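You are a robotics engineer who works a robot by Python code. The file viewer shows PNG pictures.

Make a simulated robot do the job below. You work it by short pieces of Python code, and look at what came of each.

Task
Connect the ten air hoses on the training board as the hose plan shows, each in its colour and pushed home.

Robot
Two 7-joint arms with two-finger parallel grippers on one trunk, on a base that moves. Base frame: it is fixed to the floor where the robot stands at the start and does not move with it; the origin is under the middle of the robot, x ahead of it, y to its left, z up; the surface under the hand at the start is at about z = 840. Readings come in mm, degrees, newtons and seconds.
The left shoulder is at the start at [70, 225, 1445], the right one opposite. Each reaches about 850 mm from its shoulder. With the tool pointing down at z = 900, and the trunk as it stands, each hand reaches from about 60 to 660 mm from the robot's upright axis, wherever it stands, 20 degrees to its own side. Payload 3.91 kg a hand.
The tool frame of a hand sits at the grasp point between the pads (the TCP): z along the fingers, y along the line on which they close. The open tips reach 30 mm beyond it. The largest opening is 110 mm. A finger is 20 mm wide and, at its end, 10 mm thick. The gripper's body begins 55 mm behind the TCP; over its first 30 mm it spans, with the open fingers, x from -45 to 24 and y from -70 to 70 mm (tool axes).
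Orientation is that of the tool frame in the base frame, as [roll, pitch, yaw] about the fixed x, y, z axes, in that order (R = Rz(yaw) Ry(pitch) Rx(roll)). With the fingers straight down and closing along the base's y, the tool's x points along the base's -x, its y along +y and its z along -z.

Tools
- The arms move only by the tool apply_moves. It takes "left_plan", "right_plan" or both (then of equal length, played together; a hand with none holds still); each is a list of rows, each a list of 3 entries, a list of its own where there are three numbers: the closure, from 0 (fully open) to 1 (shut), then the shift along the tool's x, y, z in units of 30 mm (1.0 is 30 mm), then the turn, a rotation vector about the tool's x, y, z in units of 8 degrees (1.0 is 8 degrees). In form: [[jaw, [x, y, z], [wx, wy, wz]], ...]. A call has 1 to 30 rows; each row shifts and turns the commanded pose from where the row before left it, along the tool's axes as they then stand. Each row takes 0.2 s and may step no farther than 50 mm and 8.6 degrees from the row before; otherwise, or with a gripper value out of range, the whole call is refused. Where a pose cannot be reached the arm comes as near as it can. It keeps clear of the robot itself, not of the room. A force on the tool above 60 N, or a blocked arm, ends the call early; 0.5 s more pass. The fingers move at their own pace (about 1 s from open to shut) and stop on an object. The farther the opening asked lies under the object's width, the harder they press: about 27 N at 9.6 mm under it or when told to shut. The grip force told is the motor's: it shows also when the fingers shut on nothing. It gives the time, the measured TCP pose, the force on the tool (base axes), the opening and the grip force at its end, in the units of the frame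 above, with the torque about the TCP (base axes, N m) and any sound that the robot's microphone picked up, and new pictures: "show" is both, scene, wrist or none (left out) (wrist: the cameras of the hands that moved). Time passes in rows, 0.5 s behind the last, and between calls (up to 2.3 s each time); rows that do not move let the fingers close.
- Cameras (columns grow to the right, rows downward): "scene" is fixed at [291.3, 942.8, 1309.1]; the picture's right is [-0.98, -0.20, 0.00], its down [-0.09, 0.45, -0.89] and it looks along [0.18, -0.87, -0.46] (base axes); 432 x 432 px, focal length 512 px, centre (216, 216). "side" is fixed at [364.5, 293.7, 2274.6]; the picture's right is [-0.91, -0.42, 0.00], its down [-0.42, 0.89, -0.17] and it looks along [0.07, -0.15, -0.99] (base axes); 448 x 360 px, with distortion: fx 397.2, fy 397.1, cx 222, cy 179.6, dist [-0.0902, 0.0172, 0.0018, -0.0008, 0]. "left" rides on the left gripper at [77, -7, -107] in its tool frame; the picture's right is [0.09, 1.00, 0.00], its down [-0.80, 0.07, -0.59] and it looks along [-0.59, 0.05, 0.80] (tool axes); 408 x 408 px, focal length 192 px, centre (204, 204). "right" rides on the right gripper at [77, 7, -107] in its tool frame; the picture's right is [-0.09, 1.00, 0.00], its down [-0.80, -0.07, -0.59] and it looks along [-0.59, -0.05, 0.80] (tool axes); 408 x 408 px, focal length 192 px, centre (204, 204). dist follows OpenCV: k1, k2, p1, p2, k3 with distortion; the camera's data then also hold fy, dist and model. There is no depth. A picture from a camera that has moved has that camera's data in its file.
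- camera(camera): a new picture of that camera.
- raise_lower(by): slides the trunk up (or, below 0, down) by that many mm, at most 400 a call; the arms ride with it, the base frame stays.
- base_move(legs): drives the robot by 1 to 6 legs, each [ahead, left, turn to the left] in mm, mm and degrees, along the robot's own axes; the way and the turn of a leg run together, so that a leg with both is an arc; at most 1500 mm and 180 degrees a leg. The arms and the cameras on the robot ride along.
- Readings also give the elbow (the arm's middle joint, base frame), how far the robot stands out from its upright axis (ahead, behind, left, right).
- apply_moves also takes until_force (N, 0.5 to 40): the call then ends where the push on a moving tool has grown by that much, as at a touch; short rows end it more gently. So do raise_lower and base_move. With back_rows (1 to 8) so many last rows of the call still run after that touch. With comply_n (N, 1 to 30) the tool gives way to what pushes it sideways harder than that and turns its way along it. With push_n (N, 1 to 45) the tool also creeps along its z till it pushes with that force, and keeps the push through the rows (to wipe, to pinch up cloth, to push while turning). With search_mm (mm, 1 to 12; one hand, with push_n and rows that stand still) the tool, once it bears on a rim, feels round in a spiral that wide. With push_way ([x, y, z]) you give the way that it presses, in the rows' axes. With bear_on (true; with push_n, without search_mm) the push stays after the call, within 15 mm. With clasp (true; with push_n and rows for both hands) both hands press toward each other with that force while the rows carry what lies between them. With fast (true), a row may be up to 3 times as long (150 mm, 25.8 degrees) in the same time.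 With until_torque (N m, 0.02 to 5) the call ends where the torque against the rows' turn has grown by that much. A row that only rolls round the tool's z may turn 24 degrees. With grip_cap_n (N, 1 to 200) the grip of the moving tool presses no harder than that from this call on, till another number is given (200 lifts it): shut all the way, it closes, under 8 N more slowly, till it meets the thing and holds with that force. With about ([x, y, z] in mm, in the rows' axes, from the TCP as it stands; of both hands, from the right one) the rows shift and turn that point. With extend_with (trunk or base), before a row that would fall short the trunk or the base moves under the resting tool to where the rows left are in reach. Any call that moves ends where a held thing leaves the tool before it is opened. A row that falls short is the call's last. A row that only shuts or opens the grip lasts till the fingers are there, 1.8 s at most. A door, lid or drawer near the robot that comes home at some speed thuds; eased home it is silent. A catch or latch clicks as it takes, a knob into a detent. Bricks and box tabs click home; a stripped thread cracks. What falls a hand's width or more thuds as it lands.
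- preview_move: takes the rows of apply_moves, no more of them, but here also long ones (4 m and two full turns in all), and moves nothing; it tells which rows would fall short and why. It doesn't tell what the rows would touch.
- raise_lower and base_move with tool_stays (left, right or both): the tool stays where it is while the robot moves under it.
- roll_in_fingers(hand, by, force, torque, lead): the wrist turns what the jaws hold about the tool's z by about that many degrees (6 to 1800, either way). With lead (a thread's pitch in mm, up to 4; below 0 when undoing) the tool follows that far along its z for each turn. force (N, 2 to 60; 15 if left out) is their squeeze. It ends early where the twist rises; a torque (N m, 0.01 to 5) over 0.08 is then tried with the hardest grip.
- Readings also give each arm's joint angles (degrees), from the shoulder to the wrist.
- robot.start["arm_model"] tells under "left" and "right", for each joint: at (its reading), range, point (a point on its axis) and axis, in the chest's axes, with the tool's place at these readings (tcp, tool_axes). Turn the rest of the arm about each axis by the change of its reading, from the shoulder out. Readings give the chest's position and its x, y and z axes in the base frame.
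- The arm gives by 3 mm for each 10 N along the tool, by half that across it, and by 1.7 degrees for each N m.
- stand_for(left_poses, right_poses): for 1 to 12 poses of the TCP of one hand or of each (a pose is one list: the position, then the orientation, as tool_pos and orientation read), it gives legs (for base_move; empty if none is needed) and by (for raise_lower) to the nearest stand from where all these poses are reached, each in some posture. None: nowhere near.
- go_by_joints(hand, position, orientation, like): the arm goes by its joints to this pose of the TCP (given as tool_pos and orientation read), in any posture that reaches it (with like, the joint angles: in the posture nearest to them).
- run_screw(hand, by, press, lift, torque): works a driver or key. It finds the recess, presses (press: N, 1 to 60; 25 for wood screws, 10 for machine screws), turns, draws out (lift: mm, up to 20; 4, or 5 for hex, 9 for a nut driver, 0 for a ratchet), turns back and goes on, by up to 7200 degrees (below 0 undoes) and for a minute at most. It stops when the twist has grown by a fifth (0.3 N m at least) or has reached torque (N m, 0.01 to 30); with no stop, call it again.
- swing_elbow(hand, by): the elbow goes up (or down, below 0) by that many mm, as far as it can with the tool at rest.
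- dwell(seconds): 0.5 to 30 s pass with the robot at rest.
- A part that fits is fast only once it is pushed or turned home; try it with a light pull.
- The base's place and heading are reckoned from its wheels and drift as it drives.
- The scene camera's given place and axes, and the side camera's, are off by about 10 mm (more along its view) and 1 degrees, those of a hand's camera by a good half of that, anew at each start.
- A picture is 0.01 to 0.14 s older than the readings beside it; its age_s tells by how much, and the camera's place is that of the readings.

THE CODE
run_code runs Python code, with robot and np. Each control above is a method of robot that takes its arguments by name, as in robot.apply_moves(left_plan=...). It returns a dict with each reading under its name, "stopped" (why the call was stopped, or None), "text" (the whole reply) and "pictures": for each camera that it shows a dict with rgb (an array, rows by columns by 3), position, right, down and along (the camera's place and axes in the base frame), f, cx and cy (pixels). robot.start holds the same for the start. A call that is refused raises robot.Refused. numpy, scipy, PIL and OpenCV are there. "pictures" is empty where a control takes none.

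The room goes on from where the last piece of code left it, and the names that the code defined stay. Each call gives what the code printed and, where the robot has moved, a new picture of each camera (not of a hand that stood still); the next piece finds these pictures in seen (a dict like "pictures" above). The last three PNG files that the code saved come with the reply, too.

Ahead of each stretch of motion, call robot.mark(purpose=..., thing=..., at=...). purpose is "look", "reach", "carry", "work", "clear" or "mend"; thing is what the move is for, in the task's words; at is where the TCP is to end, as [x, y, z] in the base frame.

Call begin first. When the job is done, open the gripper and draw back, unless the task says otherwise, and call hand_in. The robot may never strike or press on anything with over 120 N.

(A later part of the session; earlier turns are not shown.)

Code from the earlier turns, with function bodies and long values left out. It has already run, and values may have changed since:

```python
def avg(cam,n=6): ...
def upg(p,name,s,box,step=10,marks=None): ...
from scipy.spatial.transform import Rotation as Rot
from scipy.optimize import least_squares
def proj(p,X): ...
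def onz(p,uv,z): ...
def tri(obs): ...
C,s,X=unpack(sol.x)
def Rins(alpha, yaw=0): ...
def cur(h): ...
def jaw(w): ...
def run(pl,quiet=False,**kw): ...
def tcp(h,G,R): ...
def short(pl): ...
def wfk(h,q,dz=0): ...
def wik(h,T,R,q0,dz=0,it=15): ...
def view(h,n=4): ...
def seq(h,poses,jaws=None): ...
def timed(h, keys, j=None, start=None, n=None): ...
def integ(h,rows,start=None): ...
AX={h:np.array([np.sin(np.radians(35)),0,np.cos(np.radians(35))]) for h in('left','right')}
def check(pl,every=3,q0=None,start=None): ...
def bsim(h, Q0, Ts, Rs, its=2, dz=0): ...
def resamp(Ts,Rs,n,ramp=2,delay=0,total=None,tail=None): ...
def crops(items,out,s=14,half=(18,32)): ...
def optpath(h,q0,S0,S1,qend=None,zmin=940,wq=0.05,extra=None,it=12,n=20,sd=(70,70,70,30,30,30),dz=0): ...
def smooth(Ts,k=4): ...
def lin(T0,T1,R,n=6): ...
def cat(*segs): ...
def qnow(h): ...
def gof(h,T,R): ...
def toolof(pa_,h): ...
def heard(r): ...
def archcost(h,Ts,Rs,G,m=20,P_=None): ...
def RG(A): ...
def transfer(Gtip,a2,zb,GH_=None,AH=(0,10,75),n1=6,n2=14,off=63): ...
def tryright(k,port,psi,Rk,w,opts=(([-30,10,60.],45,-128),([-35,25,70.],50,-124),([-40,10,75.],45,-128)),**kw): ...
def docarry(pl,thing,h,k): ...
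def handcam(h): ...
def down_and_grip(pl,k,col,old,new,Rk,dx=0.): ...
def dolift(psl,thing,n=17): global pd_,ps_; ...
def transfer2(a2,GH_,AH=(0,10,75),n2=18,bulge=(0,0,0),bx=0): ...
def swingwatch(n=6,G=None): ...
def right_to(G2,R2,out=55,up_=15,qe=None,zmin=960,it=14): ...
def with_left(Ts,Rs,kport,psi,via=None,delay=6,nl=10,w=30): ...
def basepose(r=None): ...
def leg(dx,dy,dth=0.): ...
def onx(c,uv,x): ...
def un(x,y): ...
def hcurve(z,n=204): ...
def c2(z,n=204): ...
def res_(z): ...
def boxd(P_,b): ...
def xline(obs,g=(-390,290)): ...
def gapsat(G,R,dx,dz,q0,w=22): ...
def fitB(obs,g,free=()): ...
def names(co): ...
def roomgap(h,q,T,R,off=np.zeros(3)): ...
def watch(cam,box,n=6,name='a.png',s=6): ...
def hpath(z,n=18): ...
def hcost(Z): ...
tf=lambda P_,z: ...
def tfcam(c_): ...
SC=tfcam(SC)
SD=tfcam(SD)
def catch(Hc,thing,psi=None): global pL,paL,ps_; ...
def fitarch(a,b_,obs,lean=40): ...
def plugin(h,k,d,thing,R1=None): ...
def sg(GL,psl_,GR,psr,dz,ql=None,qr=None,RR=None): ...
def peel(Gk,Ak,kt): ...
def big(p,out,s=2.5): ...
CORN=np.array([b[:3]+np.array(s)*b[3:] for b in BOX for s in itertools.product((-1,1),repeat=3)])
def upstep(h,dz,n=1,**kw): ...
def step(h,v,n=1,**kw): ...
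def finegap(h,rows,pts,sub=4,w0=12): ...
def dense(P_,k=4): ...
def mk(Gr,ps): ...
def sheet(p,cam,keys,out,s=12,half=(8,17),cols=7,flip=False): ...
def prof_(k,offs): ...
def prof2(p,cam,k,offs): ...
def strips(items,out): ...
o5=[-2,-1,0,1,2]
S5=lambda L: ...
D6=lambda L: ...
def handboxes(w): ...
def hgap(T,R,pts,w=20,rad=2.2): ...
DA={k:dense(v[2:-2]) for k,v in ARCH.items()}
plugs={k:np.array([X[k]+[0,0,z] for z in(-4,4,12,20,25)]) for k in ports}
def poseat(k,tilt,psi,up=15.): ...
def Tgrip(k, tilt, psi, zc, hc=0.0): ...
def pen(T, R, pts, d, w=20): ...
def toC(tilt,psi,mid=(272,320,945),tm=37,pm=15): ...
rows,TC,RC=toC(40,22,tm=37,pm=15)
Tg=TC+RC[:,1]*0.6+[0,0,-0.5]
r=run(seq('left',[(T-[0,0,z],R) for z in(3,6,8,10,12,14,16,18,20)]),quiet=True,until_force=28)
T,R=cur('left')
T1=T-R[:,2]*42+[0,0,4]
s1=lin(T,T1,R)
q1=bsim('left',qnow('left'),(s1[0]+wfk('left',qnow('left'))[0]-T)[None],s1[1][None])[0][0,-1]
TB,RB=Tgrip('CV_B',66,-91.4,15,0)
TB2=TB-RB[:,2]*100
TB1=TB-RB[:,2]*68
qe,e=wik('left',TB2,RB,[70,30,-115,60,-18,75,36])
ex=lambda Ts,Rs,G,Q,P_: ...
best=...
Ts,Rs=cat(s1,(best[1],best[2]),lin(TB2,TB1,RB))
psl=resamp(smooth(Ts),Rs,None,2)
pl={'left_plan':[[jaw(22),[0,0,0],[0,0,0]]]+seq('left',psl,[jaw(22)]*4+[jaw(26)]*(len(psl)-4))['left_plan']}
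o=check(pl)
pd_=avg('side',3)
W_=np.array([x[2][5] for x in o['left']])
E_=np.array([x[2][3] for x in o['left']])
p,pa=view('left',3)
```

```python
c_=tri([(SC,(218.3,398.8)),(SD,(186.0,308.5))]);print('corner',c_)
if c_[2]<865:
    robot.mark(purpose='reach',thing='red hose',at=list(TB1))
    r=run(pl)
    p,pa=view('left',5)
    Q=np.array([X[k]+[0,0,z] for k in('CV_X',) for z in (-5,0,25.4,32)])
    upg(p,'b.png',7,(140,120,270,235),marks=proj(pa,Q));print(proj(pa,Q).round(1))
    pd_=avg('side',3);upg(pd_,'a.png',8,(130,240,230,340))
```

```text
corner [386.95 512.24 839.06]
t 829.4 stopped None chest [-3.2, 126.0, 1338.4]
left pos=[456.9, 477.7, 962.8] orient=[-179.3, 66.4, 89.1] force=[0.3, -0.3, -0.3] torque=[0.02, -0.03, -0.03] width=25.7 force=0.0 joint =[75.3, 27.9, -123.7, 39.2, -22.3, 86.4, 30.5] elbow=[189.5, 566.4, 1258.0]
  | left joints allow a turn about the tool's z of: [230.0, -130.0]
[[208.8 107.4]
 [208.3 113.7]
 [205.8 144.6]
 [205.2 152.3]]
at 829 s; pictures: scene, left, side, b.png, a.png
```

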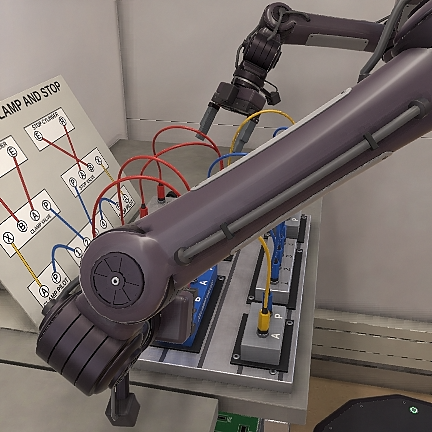

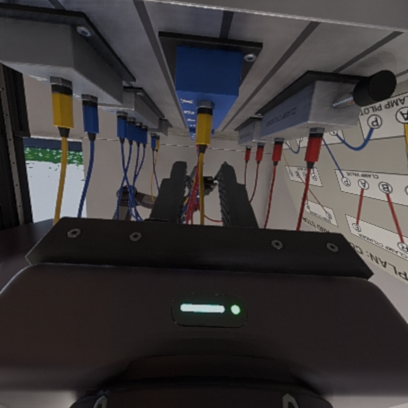

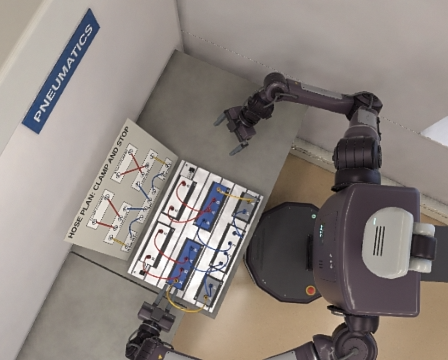

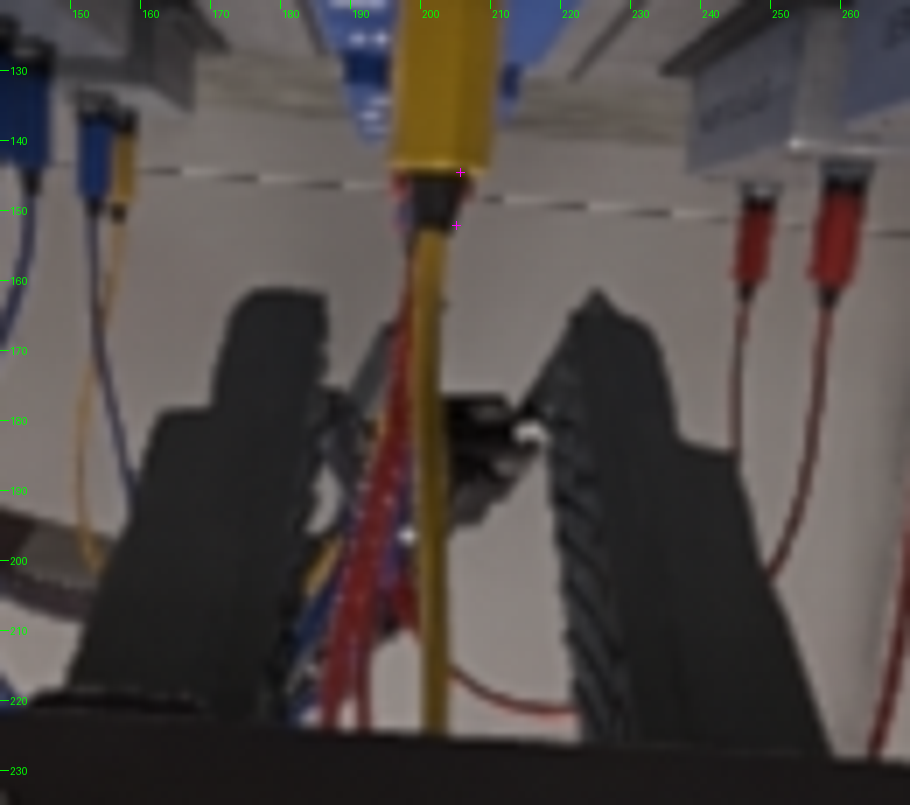

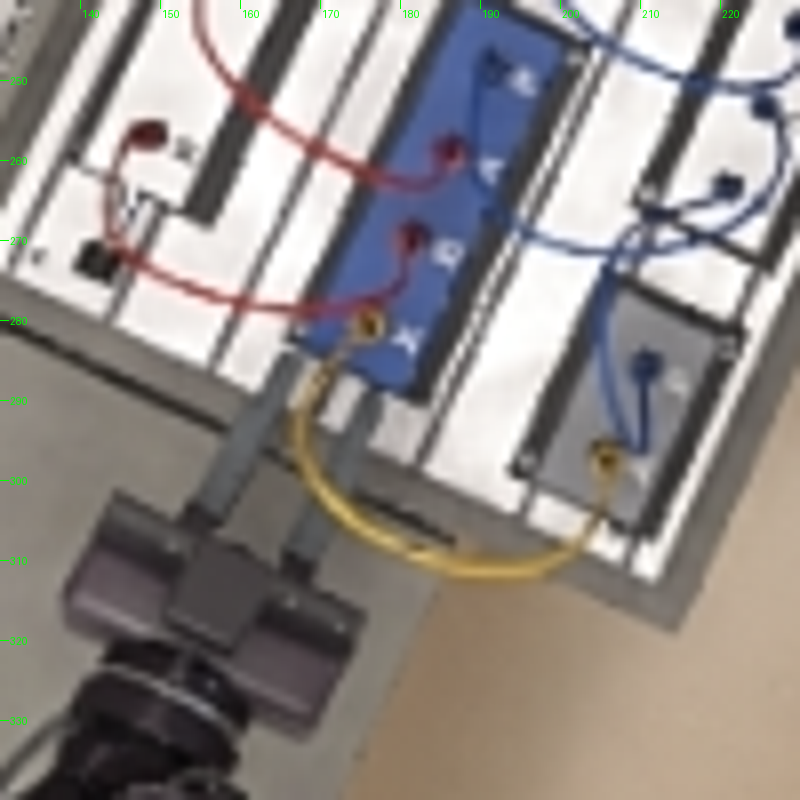

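```python
ks=['CV_X','CP_A','CP_P','CC_R','CC_E','SC_E','SC_R','A1']
for k in ks: print(k,proj(pa,np.array([X[k]+[0,0,25.4],X[k]])).round(1).tolist())
crops([(p,pa,np.array([X[k]+[0,0,z] for z in (0,25.4)])) for k in ks[:5]],'a.png',s=12,half=(13,30))
```

```text
CV_X [[205.8, 144.6], [208.3, 113.7]]
CP_A [[66.8, 126.9], [64.1, 92.4]]
CP_P [[93.2, 133.2], [91.9, 106.1]]
CC_R [[313.5, 160.8], [318.6, 136.4]]
CC_E [[278.1, 160.1], [280.9, 143.3]]
SC_E [[260.4, 159.6], [262.3, 146.6]]
SC_R [[248.3, 159.3], [249.6, 148.8]]
A1 [[124.0, 137.2], [123.7, 118.2]]
at 829 s; pictures: a.png
```

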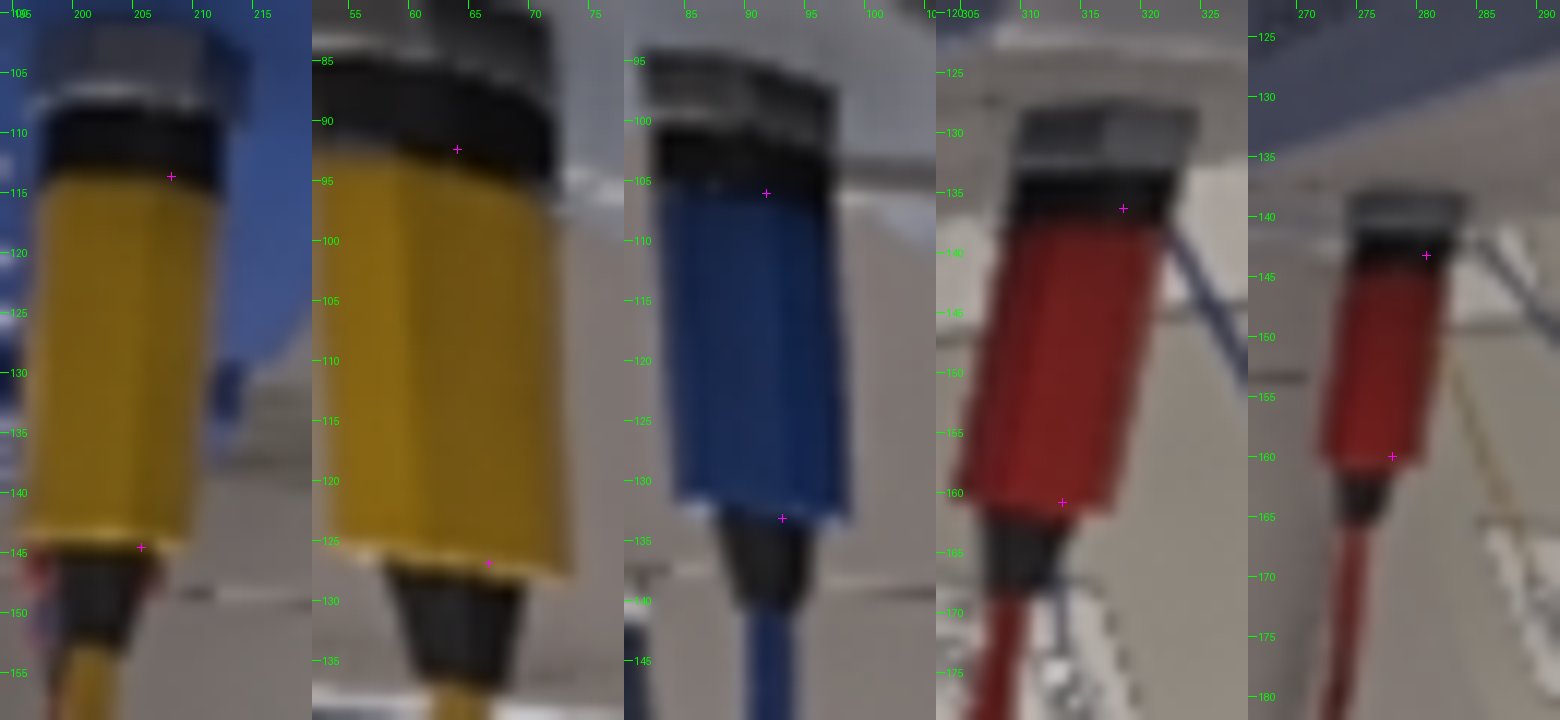

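```python
ob={'CV_X':(202.4,144.6),'CP_A':(63.8,127.0),'CP_P':(91.6,132.7),'CC_R':(310.9,161.9),'CC_E':(275.9,160.9),'SC_E':(258.4,160.5),'SC_R':(247.0,160.0)}
Pk=np.array([X[k]+[0,0,25.4] for k in ob]);U=np.array(list(ob.values()))
def addpose(pa,d):
    Rd=Rot.from_rotvec(np.radians(d[3:])).as_matrix();return dict(pa,position=np.array(pa['position'])+d[:3],right=Rd@pa['right'],down=Rd@pa['down'],along=Rd@pa['along'])
s_=least_squares(lambda d:np.r_[d/[3,3,3,.6,.6,.6],((proj(addpose(pa,d),Pk)-U)/0.4).ravel()],np.zeros(6));print(s_.x.round(2),(s_.fun[6:]*0.4).round(1))
pa2=addpose(pa,s_.x);Tt,Rt=toolof(pa2,'left');T,R=cur('left');print('by sight',Tt,'reading',T,'rot',np.degrees(Rot.from_matrix(Rt@R.T).as_rotvec()).round(2))
off=T-Tt;Roff=R@Rt.T
TBr=TB+off;RBr=Roff@RB;print(TBr)
pl=timed('left',[(2,TBr-RBr[:,2]*52+[0,0,1],RBr),(6,TBr-RBr[:,2]*8+[0,0,1],RBr),(8,TBr,RBr)],j=jaw(21))
o=check(pl);print(short(pl))
```

```text
[2.76 0.68 0.11 0.18 0.29 0.  ] [ 0.4  0.3  0.3 -0.4 -0.7  0.4 -0.4 -0.2  0.1 -0.   0.4 -0.1  0.   0.1]
by sight [458.64 479.1  962.21] reading [456.9 477.7 962.8] rot [0.07 0.31 0.03]
[453.39 412.73 937.57]
left end q [  73.   28. -118.   49.  -24.   74.   30.] min margin [ 94.  51.  24.  40.  60.  31. 142.] err 0.0 elbow y min 564 z min 1250 end elbow [ 187.  564. 1250.]
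(8, 'every row is in reach')
at 829 s; pictures: scene, side
```

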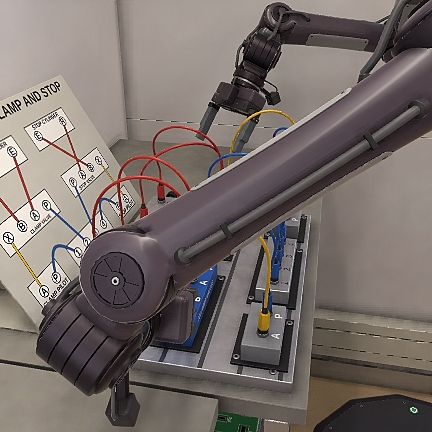

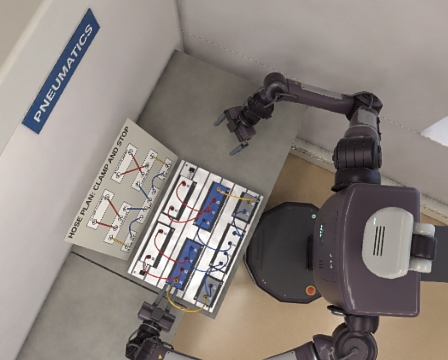

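```python
for r_ in pl['left_plan']: r_[0]=jaw(23)
r=run(pl,until_force=5);print(TBr)
p,pa=view('left',5);pa2=addpose(pa,s_.x)
Q=np.array([X[k]+[0,0,z] for k in('CV_X','CV_B') for z in (0,25.4,32)])
upg(p,'b.png',8,(150,110,260,235),marks=proj(pa2,Q));print(proj(pa2,Q).round(1))
pd_=avg('side',3);upg(pd_,'a.png',10,(145,245,215,320))
```

```text
t 832.8 stopped None chest [-3.1, 125.7, 1338.4]
left pos=[453.7, 414.3, 936.3] orient=[-179.7, 66.0, 88.7] force=[0.5, 0.5, -0.5] torque=[-0.02, 0.01, -0.01] width=22.6 force=0.1 joint =[72.9, 27.9, -118.5, 48.3, -24.0, 75.1, 30.2] elbow=[186.9, 562.9, 1249.4]
  | left joints allow a turn about the tool's z of: [280.0, -180.0]
[453.39 412.73 937.57]
[[208.  138.4]
 [204.2 183.1]
 [203.3 193.9]
 [205.3 144.2]
 [202.6 177.2]
 [201.9 185.4]]
at 833 s; pictures: scene, left, side, b.png, a.png
```

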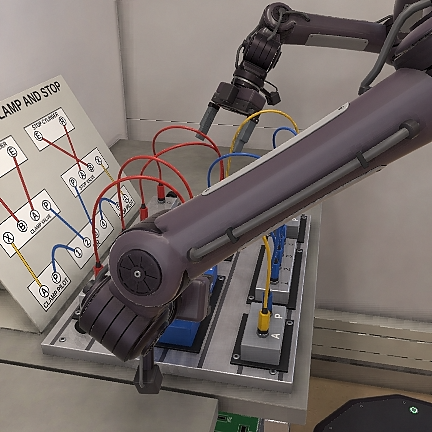

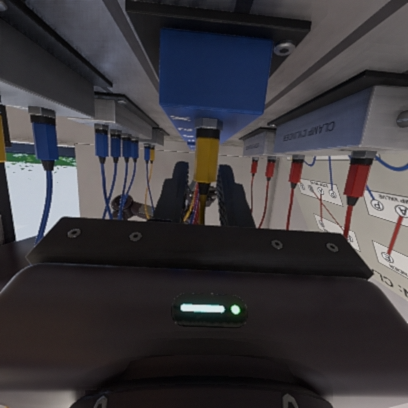

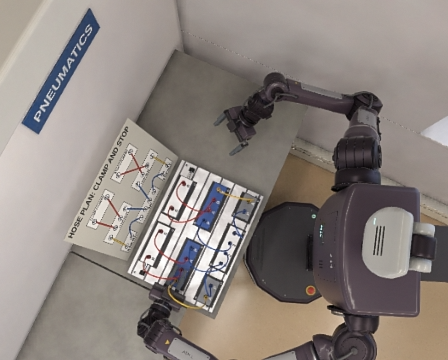

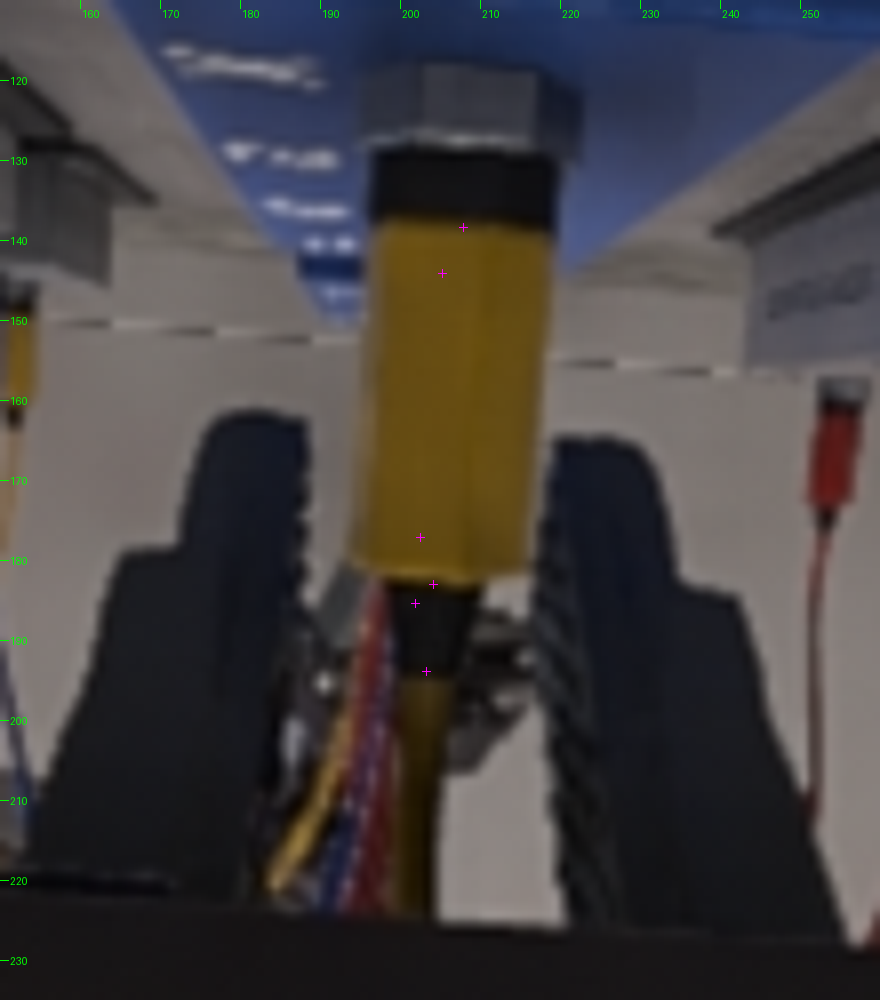

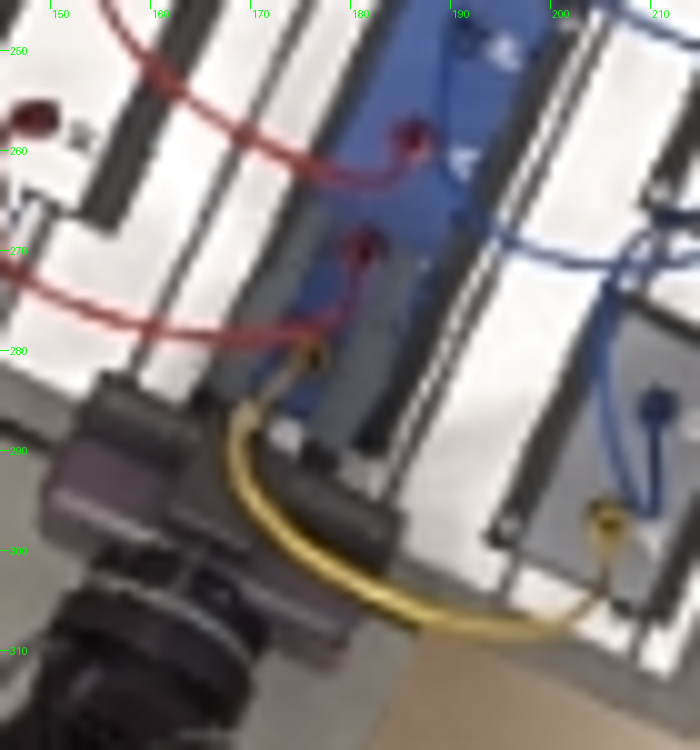

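```python
T,R=cur('left');Tg=TBr+[0.2,-0.7,0.2]
pl=seq('left',[(Tg,R)],[jaw(23)]);pl['left_plan']+=[[1.0,[0,0,0],[0,0,0]]]
r=run(pl,quiet=True);T,R=cur('left');print(T,Tg,r['left_force'],r['left_ft_torque'],r['left_gripper_width'],r['left_gripper_force'],heard(r))
p0,_=view('left',6);upg(p0,'a.png',8,(150,110,260,235))
if 11<r['left_gripper_width']<14.5:
    robot.mark(purpose='work',thing='red hose',at=list(T-[0,0,2]))
    r=run(seq('left',[(T-[0,0,z],R) for z in(2,4,5.5,7,8.5,10,11.5,13,14.5)]),quiet=True,until_force=27)
    print(cur('left')[0],r['left_force'],r['left_gripper_width'],heard(r),r['stopped'])
    p1,_=view('left',6);upg(p1,'b.png',8,(150,110,260,235))
```

```text
[452.9 411.2 938.1] [453.59 412.03 937.77] [0.3, -0.8, 0.4] [0.0, 0.0, 0.01] 12.4 26.8 []
[453.7 411.7 934. ] [-4.4, 1.3, 24.1] 12.5 [] None
at 836 s; pictures: scene, left, side, a.png, b.png
```

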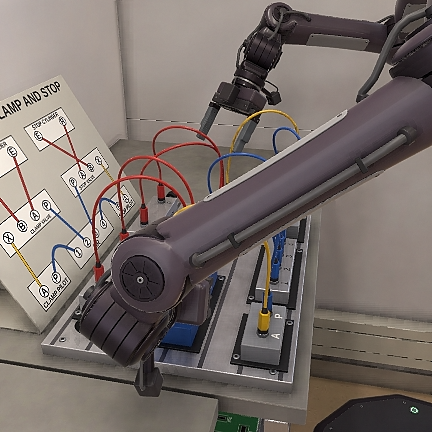

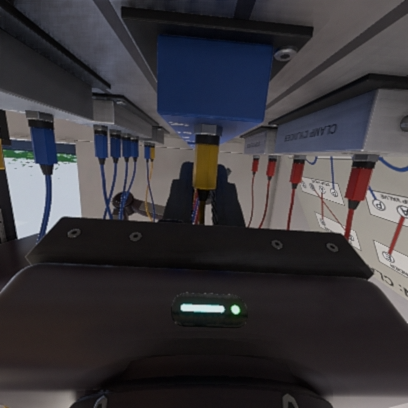

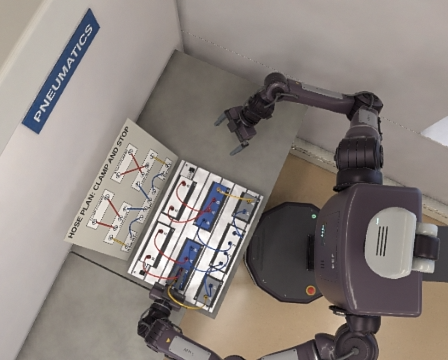

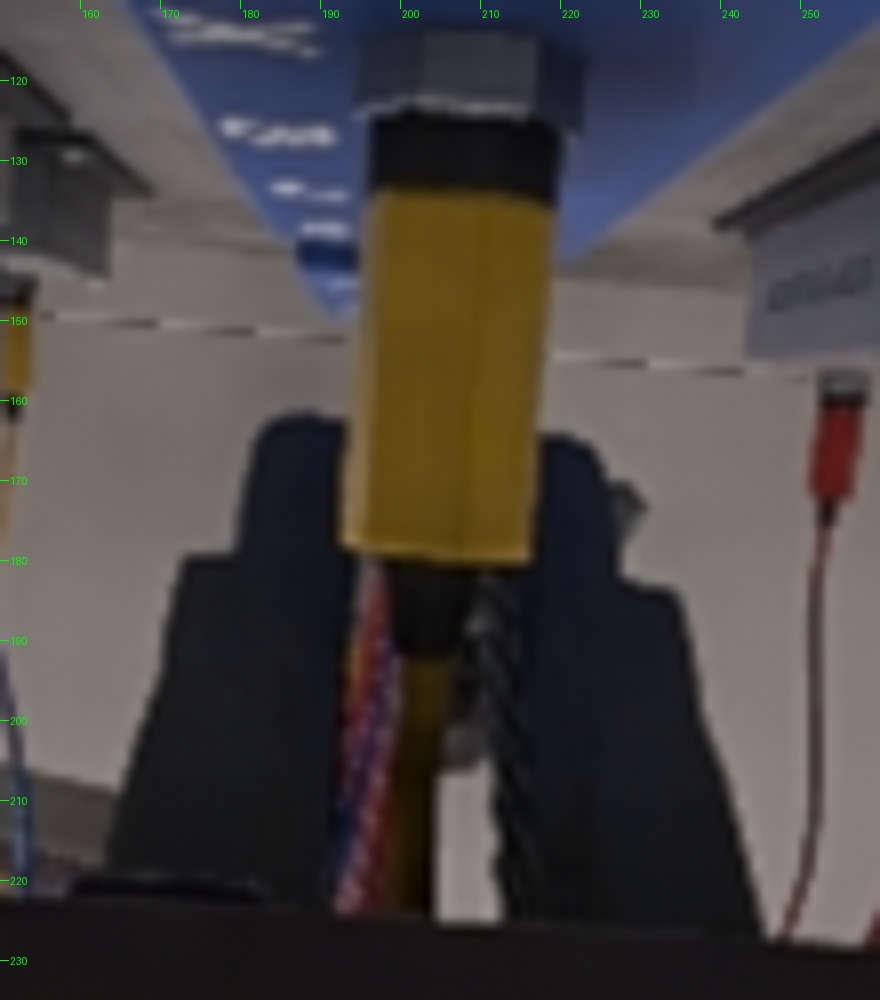

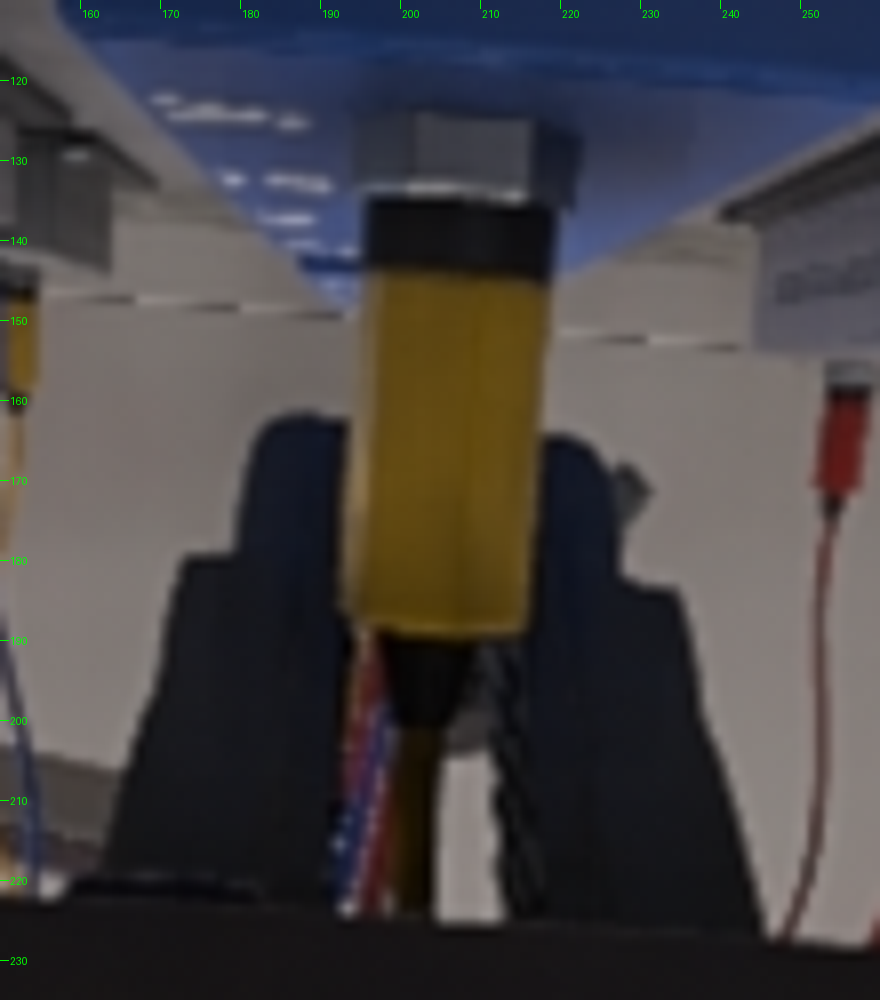

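```python
T,R=cur('left')
ease=[1.0,[float(x) for x in R.T@np.array([-0.3,0,9.3])/30],[0,0,0]]
T1=T-RBr[:,2]*50+[0,0,4];T2=T-RBr[:,2]*98+[-2,0,5];Re=Rins(66,-64);Te=tcp('left',np.array([415,538,985.]),Re)
rows=timed('left',[(3,T1,RBr),(5,T2,Rins(66,-88)),(10,Te,Re)],j=jaw(24))['left_plan']
for i,r_ in enumerate(rows): r_[0]=jaw(24) if i<6 else 0.0
pl={'left_plan':[ease,[jaw(24),[0,0,0],[0,0,0]]]+rows};o=check(pl);print(short(pl))
for (T_,R_),w in zip(integ('left',rows),[24]*6+[50,70,90,110]):
    g={n:hgap(T_,R_,v,w) for n,v in DA.items()};n_=min(g,key=g.get);c_=T_+CORN@R_.T
    print(gof('left',T_,R_).round(),n_,round(g[n_]),'plugs',round(min(hgap(T_,R_,v,w,rad=7) for v in plugs.values())),'low',c_[c_[:,2].argmin()].round())
```

```text
left end q [  70.   61. -100.   69.  -28.   62.   36.] min margin [ 92.  50.  24.  41.  54.  30. 136.] err 0.0 elbow y min 559 z min 1249 end elbow [  43.  647. 1281.]
(12, 'every row is in reach')
[453. 395. 934.] y1 1 plugs 4 low [438. 554. 887.]
[454. 412. 943.] y1 5 plugs 6 low [438. 571. 897.]
[454. 431. 953.] y1 6 plugs 9 low [438. 590. 907.]
[455. 453. 964.] y1 10 plugs 29 low [435. 612. 919.]
[455. 474. 973.] y1 25 plugs 51 low [429. 633. 928.]
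[451. 491. 977.] y1 38 plugs 66 low [414. 646. 932.]
[442. 506. 980.] y1 56 plugs 85 low [390. 658. 935.]
[430. 521. 982.] y1 69 plugs 86 low [364. 667. 937.]
[420. 532. 984.] y1 59 plugs 83 low [341. 671. 939.]
[415. 538. 985.] y1 52 plugs 79 low [327. 672. 940.]
at 836 s; pictures: scene, side
```

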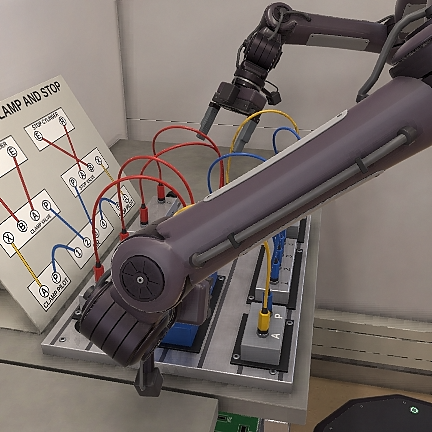

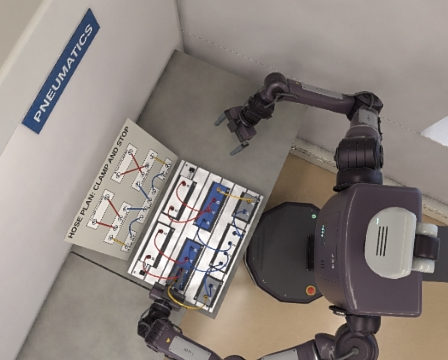

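```python
robot.mark(purpose='clear',thing='red hose',at=list(Te))
r=run(pl);print(heard(r))
pL,paL=view('left',10)
c=proj(paL,X['CV_B']+[0,0,10])[0].astype(int);upg(pL,'b.png',12,(c[0]-55,c[1]-25,c[0]+45,c[1]+35))
strips([(pL,paL,k,o5) for k in ['CV_X','CV_B','CV_A','CV_P','CP_A','CP_P','A1','CC_R','CC_E']],'a.png')
pd_=avg('side',4);upg(pd_,'c.png',6,(100,140,290,345))
```

```text
t 839.2 stopped None chest [-3.7, 125.1, 1339.5]
left pos=[402.0, 558.2, 993.7] orient=[178.9, 64.6, 115.3] force=[0.4, -0.4, 0.2] torque=[-0.02, 0.01, -0.02] width=110.1 force=0.0 joint =[70.1, 61.9, -101.0, 71.6, -27.0, 59.1, 36.4] elbow=[38.3, 651.1, 1283.1]
  | left joints allow a turn about the tool's z of: [250.0, -170.0]
[]
at 839 s; pictures: scene, left, side, b.png, a.png, c.png
```

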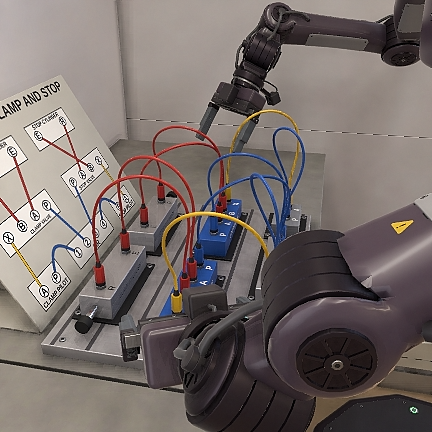

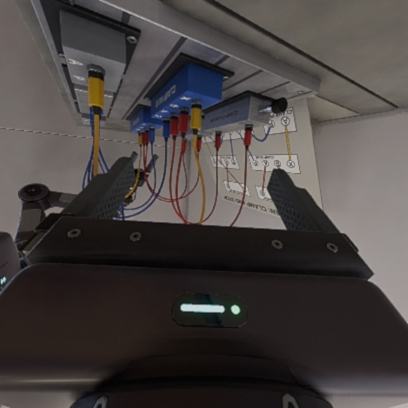

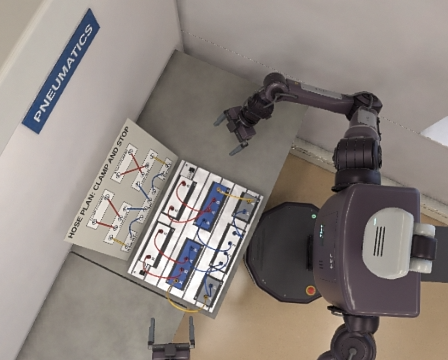

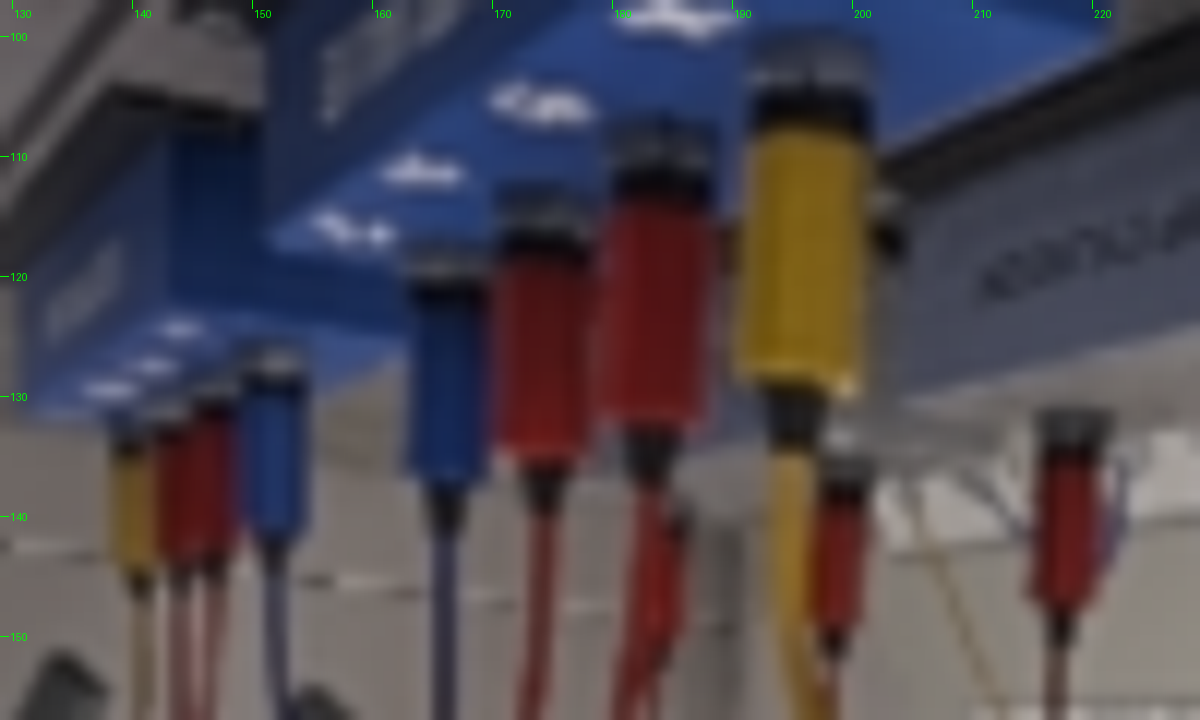

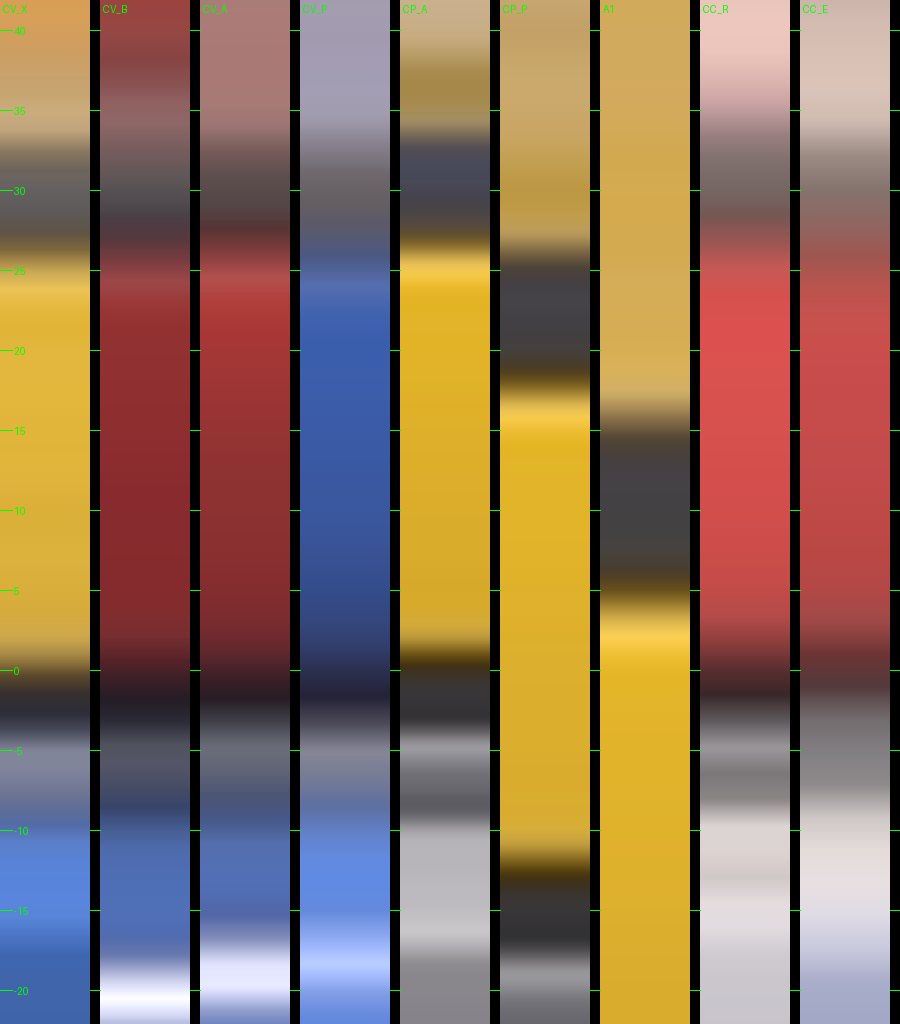

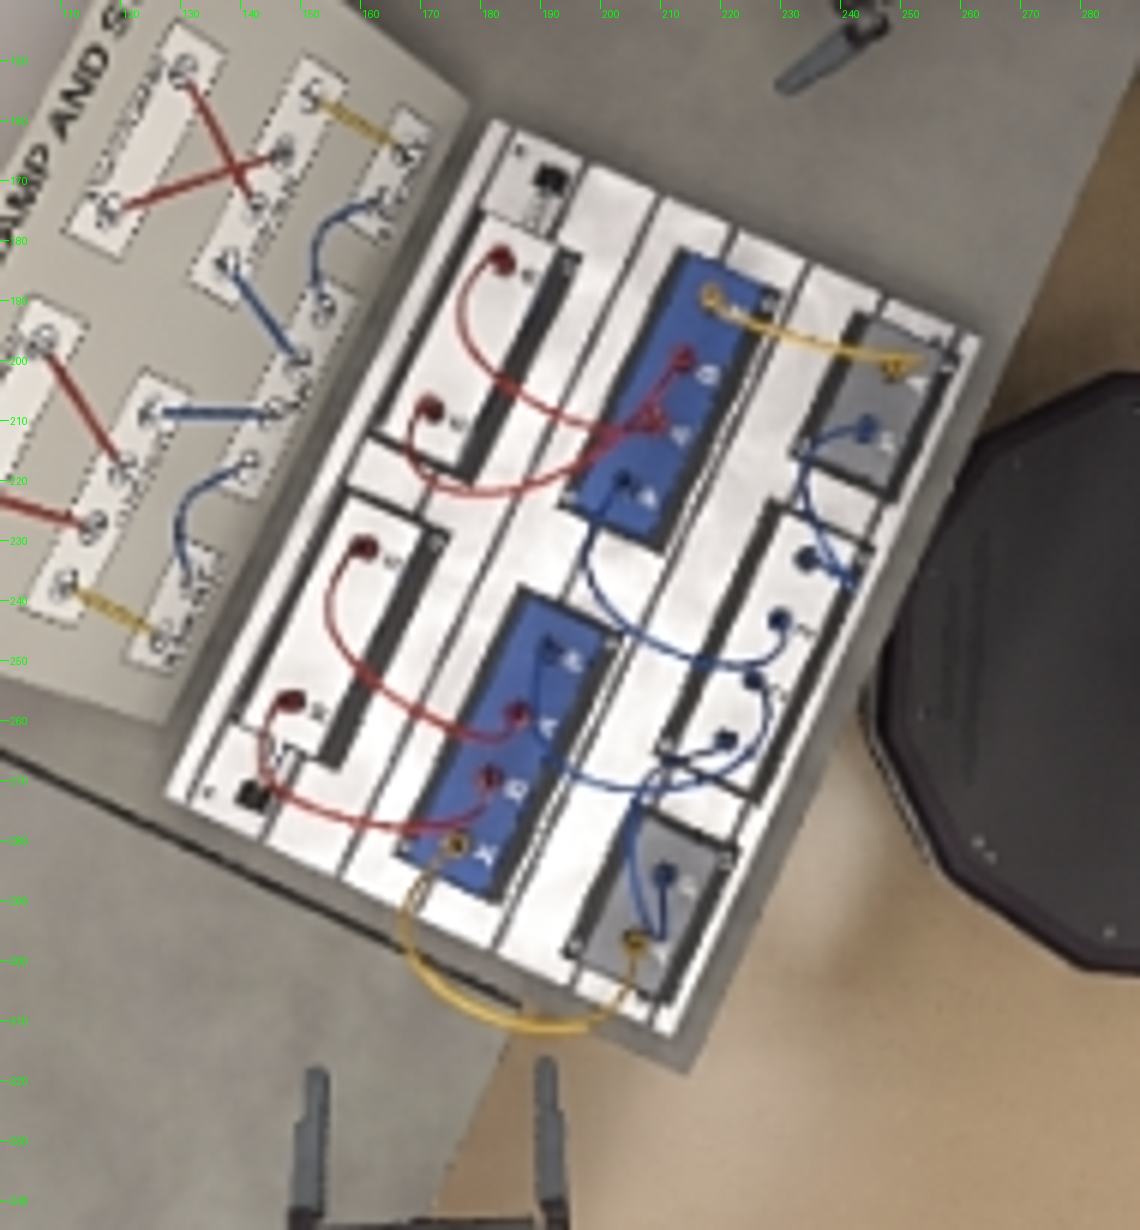

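Request:
hand_in()

```text
Handed in.
```

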